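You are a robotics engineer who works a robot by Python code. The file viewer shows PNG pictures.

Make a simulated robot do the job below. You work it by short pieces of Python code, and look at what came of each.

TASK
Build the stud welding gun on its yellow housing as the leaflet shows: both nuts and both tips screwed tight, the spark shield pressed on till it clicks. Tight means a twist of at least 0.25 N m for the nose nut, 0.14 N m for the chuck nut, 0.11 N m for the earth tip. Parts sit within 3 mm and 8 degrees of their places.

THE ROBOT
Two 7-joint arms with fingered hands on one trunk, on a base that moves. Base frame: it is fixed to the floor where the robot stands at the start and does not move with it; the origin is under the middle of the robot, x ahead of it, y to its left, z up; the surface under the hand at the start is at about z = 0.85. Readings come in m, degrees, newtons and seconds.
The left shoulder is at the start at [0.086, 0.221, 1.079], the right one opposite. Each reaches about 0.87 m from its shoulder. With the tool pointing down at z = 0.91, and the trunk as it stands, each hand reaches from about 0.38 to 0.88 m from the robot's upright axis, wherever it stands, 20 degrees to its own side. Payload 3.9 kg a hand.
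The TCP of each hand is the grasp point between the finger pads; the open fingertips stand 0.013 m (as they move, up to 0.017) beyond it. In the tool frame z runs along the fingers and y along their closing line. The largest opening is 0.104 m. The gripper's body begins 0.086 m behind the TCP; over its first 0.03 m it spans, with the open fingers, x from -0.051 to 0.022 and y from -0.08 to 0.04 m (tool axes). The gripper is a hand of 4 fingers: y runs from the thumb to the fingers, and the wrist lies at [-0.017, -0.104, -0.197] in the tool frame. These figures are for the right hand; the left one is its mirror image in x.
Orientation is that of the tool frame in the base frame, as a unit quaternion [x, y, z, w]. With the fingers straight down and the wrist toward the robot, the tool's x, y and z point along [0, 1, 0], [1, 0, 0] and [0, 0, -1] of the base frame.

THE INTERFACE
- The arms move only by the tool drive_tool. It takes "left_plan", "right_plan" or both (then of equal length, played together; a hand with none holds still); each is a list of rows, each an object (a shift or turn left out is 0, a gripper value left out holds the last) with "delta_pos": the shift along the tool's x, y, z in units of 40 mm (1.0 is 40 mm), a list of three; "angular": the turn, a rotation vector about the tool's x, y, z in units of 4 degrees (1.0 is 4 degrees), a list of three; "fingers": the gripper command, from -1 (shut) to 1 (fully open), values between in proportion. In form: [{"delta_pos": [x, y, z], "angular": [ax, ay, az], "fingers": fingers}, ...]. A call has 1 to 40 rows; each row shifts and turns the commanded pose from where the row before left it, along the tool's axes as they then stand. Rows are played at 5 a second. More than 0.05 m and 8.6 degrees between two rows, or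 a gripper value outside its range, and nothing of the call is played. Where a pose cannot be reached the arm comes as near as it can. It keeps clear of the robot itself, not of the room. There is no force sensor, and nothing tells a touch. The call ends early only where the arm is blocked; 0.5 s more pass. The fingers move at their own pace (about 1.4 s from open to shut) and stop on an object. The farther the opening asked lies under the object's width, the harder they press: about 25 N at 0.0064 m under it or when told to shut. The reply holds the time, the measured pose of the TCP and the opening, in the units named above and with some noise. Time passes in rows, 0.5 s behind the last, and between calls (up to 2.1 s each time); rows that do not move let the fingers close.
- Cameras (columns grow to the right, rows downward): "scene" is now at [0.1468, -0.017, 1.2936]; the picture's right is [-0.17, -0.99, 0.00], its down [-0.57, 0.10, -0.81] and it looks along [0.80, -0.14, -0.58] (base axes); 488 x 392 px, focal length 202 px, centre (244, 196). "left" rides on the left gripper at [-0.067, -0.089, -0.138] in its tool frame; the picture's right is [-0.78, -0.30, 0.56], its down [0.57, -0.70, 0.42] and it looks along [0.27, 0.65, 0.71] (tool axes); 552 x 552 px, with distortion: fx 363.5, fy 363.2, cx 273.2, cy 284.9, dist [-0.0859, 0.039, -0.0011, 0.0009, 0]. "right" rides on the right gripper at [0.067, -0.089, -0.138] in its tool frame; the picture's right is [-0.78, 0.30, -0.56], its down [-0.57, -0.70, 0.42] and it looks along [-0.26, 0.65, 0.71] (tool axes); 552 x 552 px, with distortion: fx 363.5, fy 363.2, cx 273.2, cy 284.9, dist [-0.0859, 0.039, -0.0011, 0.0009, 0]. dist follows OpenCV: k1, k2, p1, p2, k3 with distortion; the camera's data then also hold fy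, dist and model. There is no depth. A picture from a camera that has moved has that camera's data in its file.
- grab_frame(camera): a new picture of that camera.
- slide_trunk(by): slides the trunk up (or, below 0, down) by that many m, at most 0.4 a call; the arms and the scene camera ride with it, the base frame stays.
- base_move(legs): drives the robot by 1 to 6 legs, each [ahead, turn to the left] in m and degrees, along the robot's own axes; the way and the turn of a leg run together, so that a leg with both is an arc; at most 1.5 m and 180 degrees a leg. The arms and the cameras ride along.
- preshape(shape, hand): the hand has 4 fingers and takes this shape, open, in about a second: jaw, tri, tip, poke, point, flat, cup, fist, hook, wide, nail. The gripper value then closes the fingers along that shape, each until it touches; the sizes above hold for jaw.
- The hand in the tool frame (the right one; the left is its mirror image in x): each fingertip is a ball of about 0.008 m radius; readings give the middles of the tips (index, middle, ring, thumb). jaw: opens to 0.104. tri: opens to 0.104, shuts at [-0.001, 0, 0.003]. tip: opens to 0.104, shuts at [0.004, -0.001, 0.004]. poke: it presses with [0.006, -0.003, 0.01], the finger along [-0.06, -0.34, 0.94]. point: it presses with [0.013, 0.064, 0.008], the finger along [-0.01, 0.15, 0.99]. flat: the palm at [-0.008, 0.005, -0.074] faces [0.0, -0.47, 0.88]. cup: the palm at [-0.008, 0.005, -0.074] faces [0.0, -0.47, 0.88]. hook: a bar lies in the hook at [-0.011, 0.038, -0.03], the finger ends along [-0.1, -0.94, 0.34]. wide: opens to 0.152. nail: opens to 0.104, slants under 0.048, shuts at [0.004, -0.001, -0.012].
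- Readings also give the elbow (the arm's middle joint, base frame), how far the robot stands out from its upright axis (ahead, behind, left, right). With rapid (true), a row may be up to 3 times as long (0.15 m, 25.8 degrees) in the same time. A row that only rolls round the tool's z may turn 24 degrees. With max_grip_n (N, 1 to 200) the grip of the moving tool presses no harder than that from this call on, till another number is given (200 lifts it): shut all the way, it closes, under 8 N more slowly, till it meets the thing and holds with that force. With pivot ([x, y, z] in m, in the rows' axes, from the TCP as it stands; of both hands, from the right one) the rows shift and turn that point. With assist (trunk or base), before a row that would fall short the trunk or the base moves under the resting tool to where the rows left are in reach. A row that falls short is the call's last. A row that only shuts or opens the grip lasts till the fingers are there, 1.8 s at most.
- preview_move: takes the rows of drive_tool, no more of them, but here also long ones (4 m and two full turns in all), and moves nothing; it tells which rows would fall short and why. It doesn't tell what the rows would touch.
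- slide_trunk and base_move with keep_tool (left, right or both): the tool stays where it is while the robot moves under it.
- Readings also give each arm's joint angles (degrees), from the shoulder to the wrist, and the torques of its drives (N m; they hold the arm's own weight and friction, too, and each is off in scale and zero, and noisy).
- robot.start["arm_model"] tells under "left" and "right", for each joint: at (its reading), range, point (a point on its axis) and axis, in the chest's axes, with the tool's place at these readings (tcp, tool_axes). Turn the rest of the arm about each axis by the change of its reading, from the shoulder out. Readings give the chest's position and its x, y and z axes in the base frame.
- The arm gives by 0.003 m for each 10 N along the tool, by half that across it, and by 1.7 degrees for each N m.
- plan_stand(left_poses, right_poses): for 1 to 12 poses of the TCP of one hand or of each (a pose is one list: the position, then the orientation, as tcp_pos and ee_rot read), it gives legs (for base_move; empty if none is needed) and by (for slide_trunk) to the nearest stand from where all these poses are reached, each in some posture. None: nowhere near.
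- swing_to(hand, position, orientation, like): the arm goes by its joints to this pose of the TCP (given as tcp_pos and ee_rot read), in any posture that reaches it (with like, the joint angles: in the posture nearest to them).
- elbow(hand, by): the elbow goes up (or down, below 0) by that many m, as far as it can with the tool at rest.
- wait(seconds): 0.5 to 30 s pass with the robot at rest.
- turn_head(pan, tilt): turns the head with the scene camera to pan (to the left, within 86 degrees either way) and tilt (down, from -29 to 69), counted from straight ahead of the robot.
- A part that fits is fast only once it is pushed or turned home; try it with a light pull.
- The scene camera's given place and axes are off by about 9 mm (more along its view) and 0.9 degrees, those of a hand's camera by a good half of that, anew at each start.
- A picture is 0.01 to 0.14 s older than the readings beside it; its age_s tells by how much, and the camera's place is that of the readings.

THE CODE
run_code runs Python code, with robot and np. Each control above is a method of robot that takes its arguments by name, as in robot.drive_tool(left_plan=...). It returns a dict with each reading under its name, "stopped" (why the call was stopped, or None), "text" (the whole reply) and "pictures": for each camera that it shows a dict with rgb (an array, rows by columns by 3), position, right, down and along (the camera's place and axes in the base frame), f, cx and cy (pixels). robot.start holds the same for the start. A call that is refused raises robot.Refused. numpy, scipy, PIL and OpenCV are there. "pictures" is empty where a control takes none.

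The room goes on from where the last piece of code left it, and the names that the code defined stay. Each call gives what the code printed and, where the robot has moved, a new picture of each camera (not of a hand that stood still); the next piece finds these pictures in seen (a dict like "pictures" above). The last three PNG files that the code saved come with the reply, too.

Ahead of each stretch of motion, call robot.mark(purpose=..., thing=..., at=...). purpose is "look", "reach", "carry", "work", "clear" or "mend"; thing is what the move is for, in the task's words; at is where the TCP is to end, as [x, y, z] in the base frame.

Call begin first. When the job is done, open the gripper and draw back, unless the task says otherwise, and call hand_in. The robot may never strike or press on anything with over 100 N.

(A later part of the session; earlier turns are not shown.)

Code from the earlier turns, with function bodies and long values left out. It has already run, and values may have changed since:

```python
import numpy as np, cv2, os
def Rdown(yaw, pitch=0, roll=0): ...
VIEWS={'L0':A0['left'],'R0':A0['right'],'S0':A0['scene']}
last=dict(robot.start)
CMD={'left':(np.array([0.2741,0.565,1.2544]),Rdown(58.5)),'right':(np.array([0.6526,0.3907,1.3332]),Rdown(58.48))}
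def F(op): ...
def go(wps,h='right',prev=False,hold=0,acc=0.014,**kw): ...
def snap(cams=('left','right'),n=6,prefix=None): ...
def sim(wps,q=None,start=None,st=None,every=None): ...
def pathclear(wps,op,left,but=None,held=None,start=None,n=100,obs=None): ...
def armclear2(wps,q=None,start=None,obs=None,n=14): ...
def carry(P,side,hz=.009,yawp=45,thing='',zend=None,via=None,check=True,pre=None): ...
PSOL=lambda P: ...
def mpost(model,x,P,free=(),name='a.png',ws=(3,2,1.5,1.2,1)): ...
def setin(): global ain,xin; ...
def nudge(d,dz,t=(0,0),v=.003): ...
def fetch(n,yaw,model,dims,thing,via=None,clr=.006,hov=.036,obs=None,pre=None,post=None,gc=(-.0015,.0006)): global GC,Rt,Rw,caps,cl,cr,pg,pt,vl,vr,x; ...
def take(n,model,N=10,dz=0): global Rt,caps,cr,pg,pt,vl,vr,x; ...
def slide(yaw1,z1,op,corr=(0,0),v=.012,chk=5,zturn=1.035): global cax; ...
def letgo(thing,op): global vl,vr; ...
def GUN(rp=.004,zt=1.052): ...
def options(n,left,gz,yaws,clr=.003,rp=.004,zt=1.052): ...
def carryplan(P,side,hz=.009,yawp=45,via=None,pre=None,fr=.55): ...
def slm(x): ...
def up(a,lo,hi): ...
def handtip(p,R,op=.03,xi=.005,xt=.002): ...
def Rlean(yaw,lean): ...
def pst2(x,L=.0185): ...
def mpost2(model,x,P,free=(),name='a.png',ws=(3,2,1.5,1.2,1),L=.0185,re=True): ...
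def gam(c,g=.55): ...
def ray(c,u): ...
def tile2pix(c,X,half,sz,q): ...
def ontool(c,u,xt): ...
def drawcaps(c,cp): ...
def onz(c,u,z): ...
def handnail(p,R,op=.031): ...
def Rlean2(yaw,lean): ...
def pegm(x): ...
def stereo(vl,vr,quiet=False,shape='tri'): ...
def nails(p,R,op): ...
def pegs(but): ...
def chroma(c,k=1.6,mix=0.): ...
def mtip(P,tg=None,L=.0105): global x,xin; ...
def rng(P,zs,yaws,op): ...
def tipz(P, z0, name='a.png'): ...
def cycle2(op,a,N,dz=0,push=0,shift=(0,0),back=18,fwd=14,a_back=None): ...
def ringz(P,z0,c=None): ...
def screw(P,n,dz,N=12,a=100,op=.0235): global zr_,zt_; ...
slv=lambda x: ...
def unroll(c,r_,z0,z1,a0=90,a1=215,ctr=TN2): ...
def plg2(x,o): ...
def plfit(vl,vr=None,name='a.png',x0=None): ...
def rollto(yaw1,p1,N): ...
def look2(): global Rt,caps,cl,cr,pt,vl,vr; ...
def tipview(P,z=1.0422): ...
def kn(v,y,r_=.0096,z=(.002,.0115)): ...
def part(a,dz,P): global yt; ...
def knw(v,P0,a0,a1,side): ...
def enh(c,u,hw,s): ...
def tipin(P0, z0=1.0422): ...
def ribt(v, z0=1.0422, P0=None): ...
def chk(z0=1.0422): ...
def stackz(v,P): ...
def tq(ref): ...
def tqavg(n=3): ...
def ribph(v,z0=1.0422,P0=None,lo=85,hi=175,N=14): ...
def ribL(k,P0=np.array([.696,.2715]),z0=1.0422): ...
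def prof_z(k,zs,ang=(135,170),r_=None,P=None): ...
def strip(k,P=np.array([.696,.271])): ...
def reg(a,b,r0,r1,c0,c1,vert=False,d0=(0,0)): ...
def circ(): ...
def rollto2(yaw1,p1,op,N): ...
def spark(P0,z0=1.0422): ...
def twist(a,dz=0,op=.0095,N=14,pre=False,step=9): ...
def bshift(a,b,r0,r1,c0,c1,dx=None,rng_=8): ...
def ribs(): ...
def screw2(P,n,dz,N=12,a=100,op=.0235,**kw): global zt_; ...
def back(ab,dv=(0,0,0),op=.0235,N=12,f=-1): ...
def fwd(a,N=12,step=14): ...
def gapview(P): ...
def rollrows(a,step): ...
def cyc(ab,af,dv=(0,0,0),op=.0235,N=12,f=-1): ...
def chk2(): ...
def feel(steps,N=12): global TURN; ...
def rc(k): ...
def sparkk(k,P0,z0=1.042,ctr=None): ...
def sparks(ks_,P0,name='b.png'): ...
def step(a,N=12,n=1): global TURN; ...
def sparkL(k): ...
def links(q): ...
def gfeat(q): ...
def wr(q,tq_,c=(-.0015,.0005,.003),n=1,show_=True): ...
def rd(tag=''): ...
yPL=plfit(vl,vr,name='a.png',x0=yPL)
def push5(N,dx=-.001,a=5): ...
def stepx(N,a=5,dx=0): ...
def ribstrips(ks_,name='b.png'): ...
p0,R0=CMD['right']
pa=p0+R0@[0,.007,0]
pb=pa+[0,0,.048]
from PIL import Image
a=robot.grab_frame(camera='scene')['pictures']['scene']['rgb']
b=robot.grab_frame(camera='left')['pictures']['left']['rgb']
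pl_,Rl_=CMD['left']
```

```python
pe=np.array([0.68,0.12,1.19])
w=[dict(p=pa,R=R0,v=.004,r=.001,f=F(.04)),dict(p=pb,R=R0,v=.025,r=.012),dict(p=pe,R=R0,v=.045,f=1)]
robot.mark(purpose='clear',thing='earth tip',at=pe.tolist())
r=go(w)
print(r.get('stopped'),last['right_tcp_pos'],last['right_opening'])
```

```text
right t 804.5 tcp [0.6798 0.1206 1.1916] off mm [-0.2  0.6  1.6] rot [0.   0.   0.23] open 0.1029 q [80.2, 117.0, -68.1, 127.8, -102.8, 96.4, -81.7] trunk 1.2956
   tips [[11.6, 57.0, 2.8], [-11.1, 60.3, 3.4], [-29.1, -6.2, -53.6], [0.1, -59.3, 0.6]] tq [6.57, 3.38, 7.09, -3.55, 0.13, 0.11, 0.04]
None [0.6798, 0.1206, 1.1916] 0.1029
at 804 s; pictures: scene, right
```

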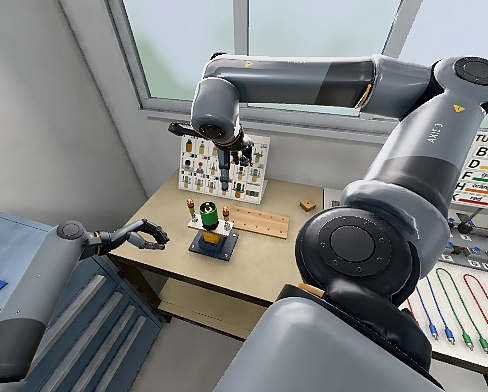

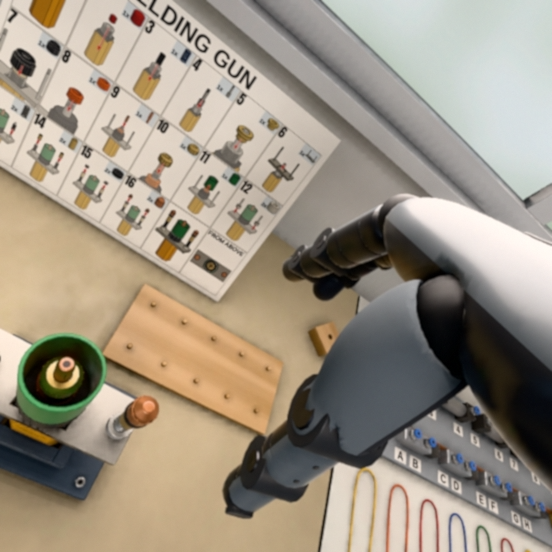

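```python
vl,vr=snap(n=12)
print(vl,vr)
im=VIEWS[vl]['rgb'] if isinstance(VIEWS[vl],dict) else VIEWS[vl]
im=np.clip(im,0,255).astype(np.uint8)
Image.fromarray(im[110:400,230:520]).resize((1160,1160),Image.LANCZOS).save('final_l.png')
try:
    print(plfit(vl,vr,'plf.png',x0=yPL))
except Exception as e:
    print('plfit',e)
```

```text
L309 R309
L309 centre [682.25 211.14 962.77] tilt/yaw [  0.05  -0.17 -10.2 ] posts [ 693.33  272.06 1052.12] [ 671.32  149.68 1051.77]
[ 6.82249209e-01  2.11140566e-01  9.62769996e-01  8.31554581e-04 -3.02376305e-03 -1.77994086e-01  2.88976989e-02  7.58961507e-02  1.05000000e-02  2.10426452e-02  2.49655382e-02  6.21721110e-02  3.82304148e-03
  8.91740629e-02]
at 804 s; pictures: final_l.png, plf.png
```

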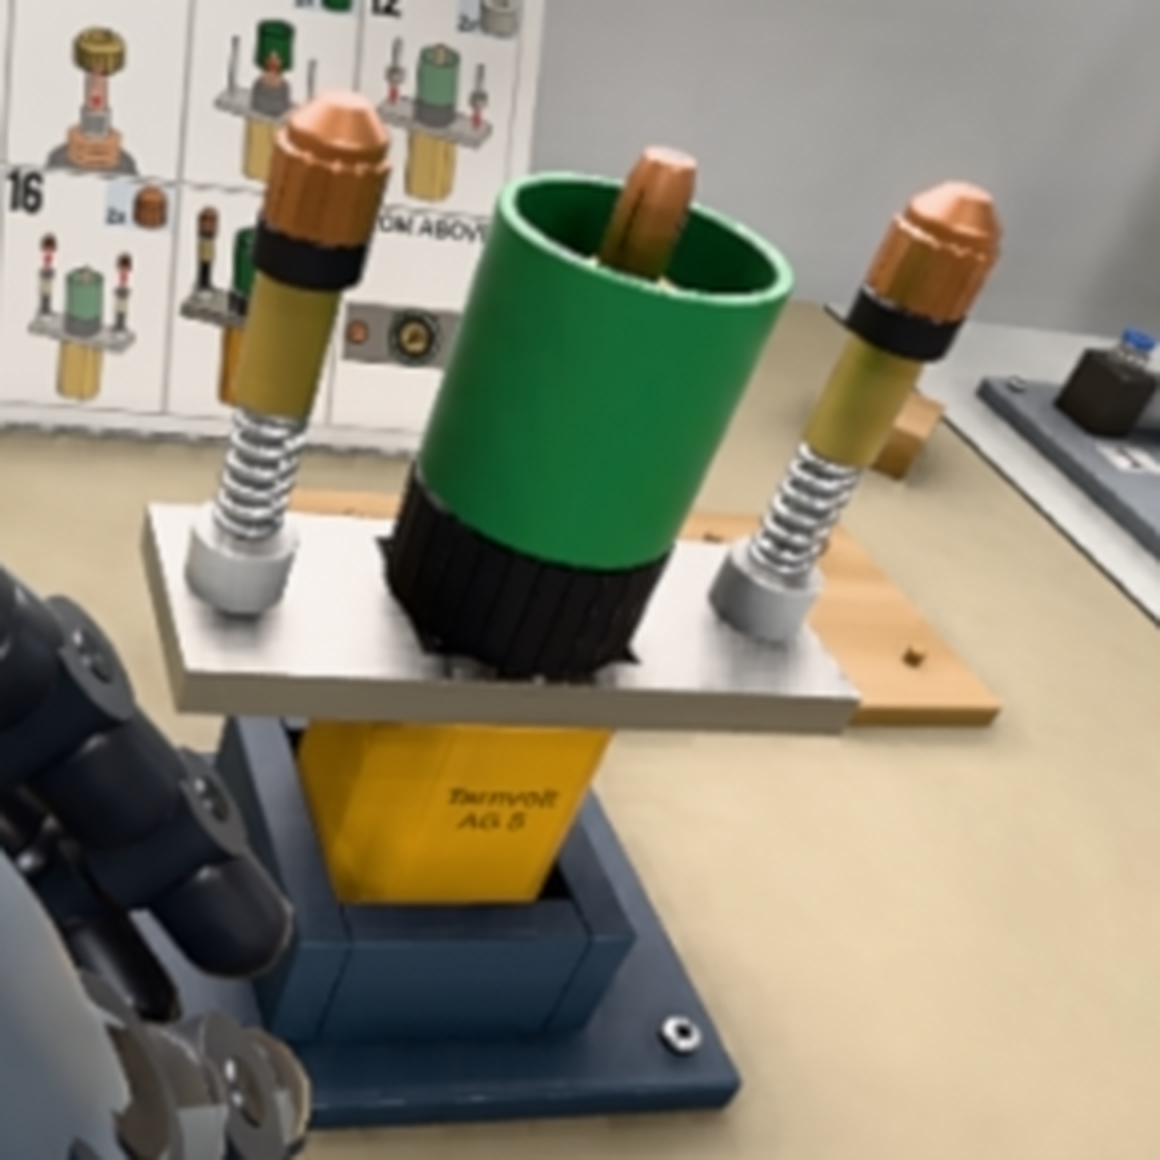

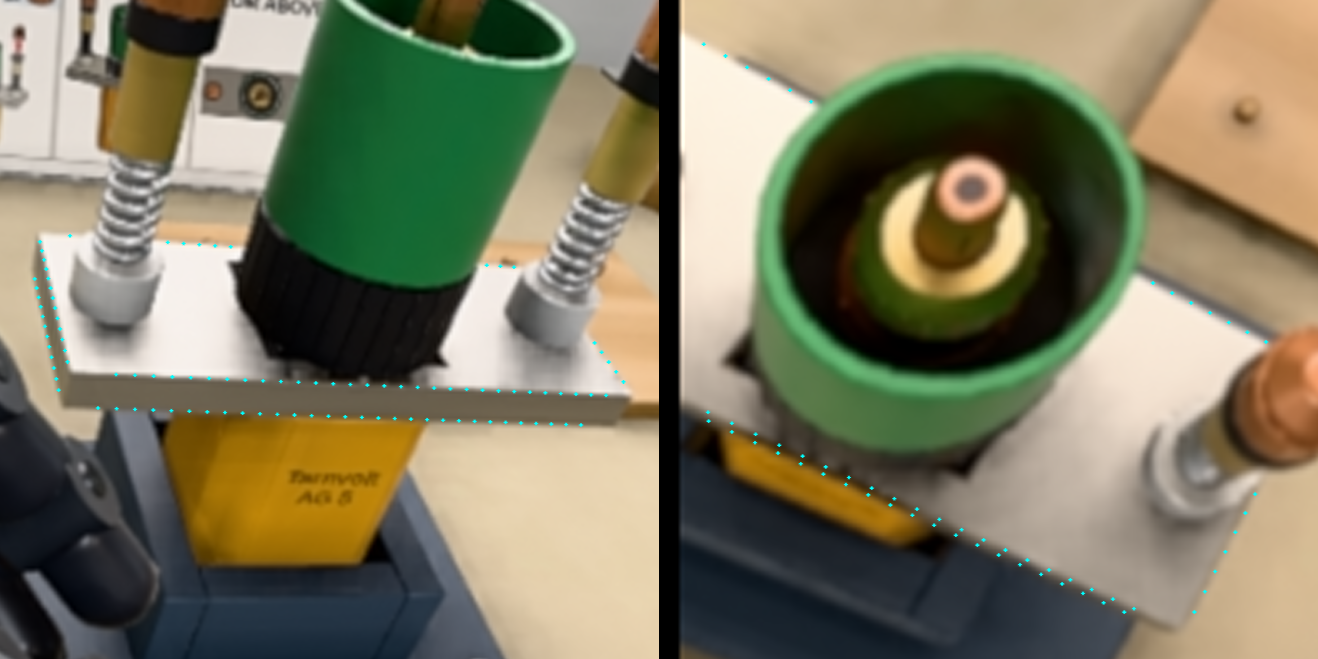

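```python
pl_,Rl_=CMD['left']
pe=pl_+[-.05,.01,.055]
robot.mark(purpose='clear',thing='stud welding gun',at=pe.tolist())
r=go([dict(p=pe,R=Rl_,v=.02,f=1)],h='left',hold=1)
print(r.get('stopped'),last['left_tcp_pos'],last['left_opening'],last['right_opening'])
```

```text
left t 806.0 tcp [0.5193 0.3397 1.0493] off mm [ 0.  -1.4  1.6] rot [-0.04 -0.12 -0.05] open 0.0941 q [46.7, 17.2, -37.7, 84.1, 90.0, -68.5, 4.7] trunk 1.2956
None [0.5193, 0.3397, 1.0493] 0.0941 0.1029
at 806 s; pictures: scene, left
```

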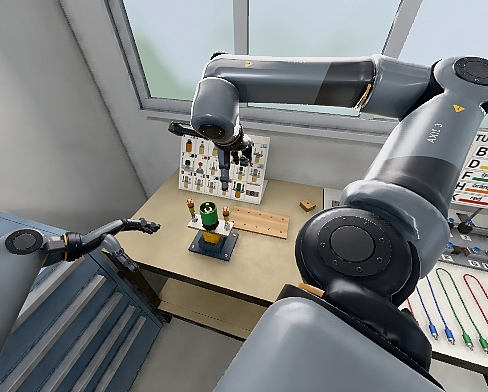

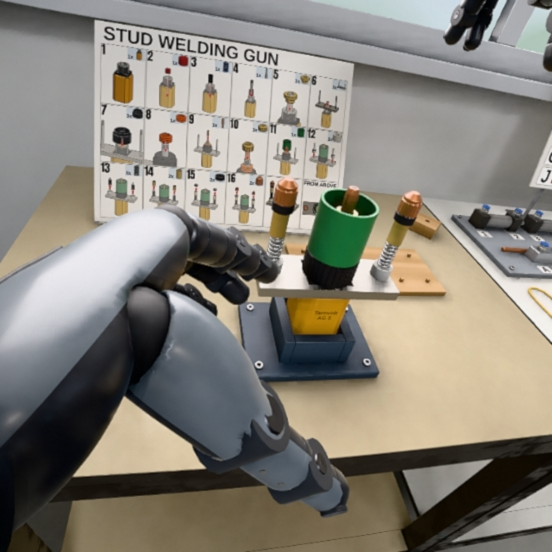

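Request:
hand_in()

```text
Handed in.
```

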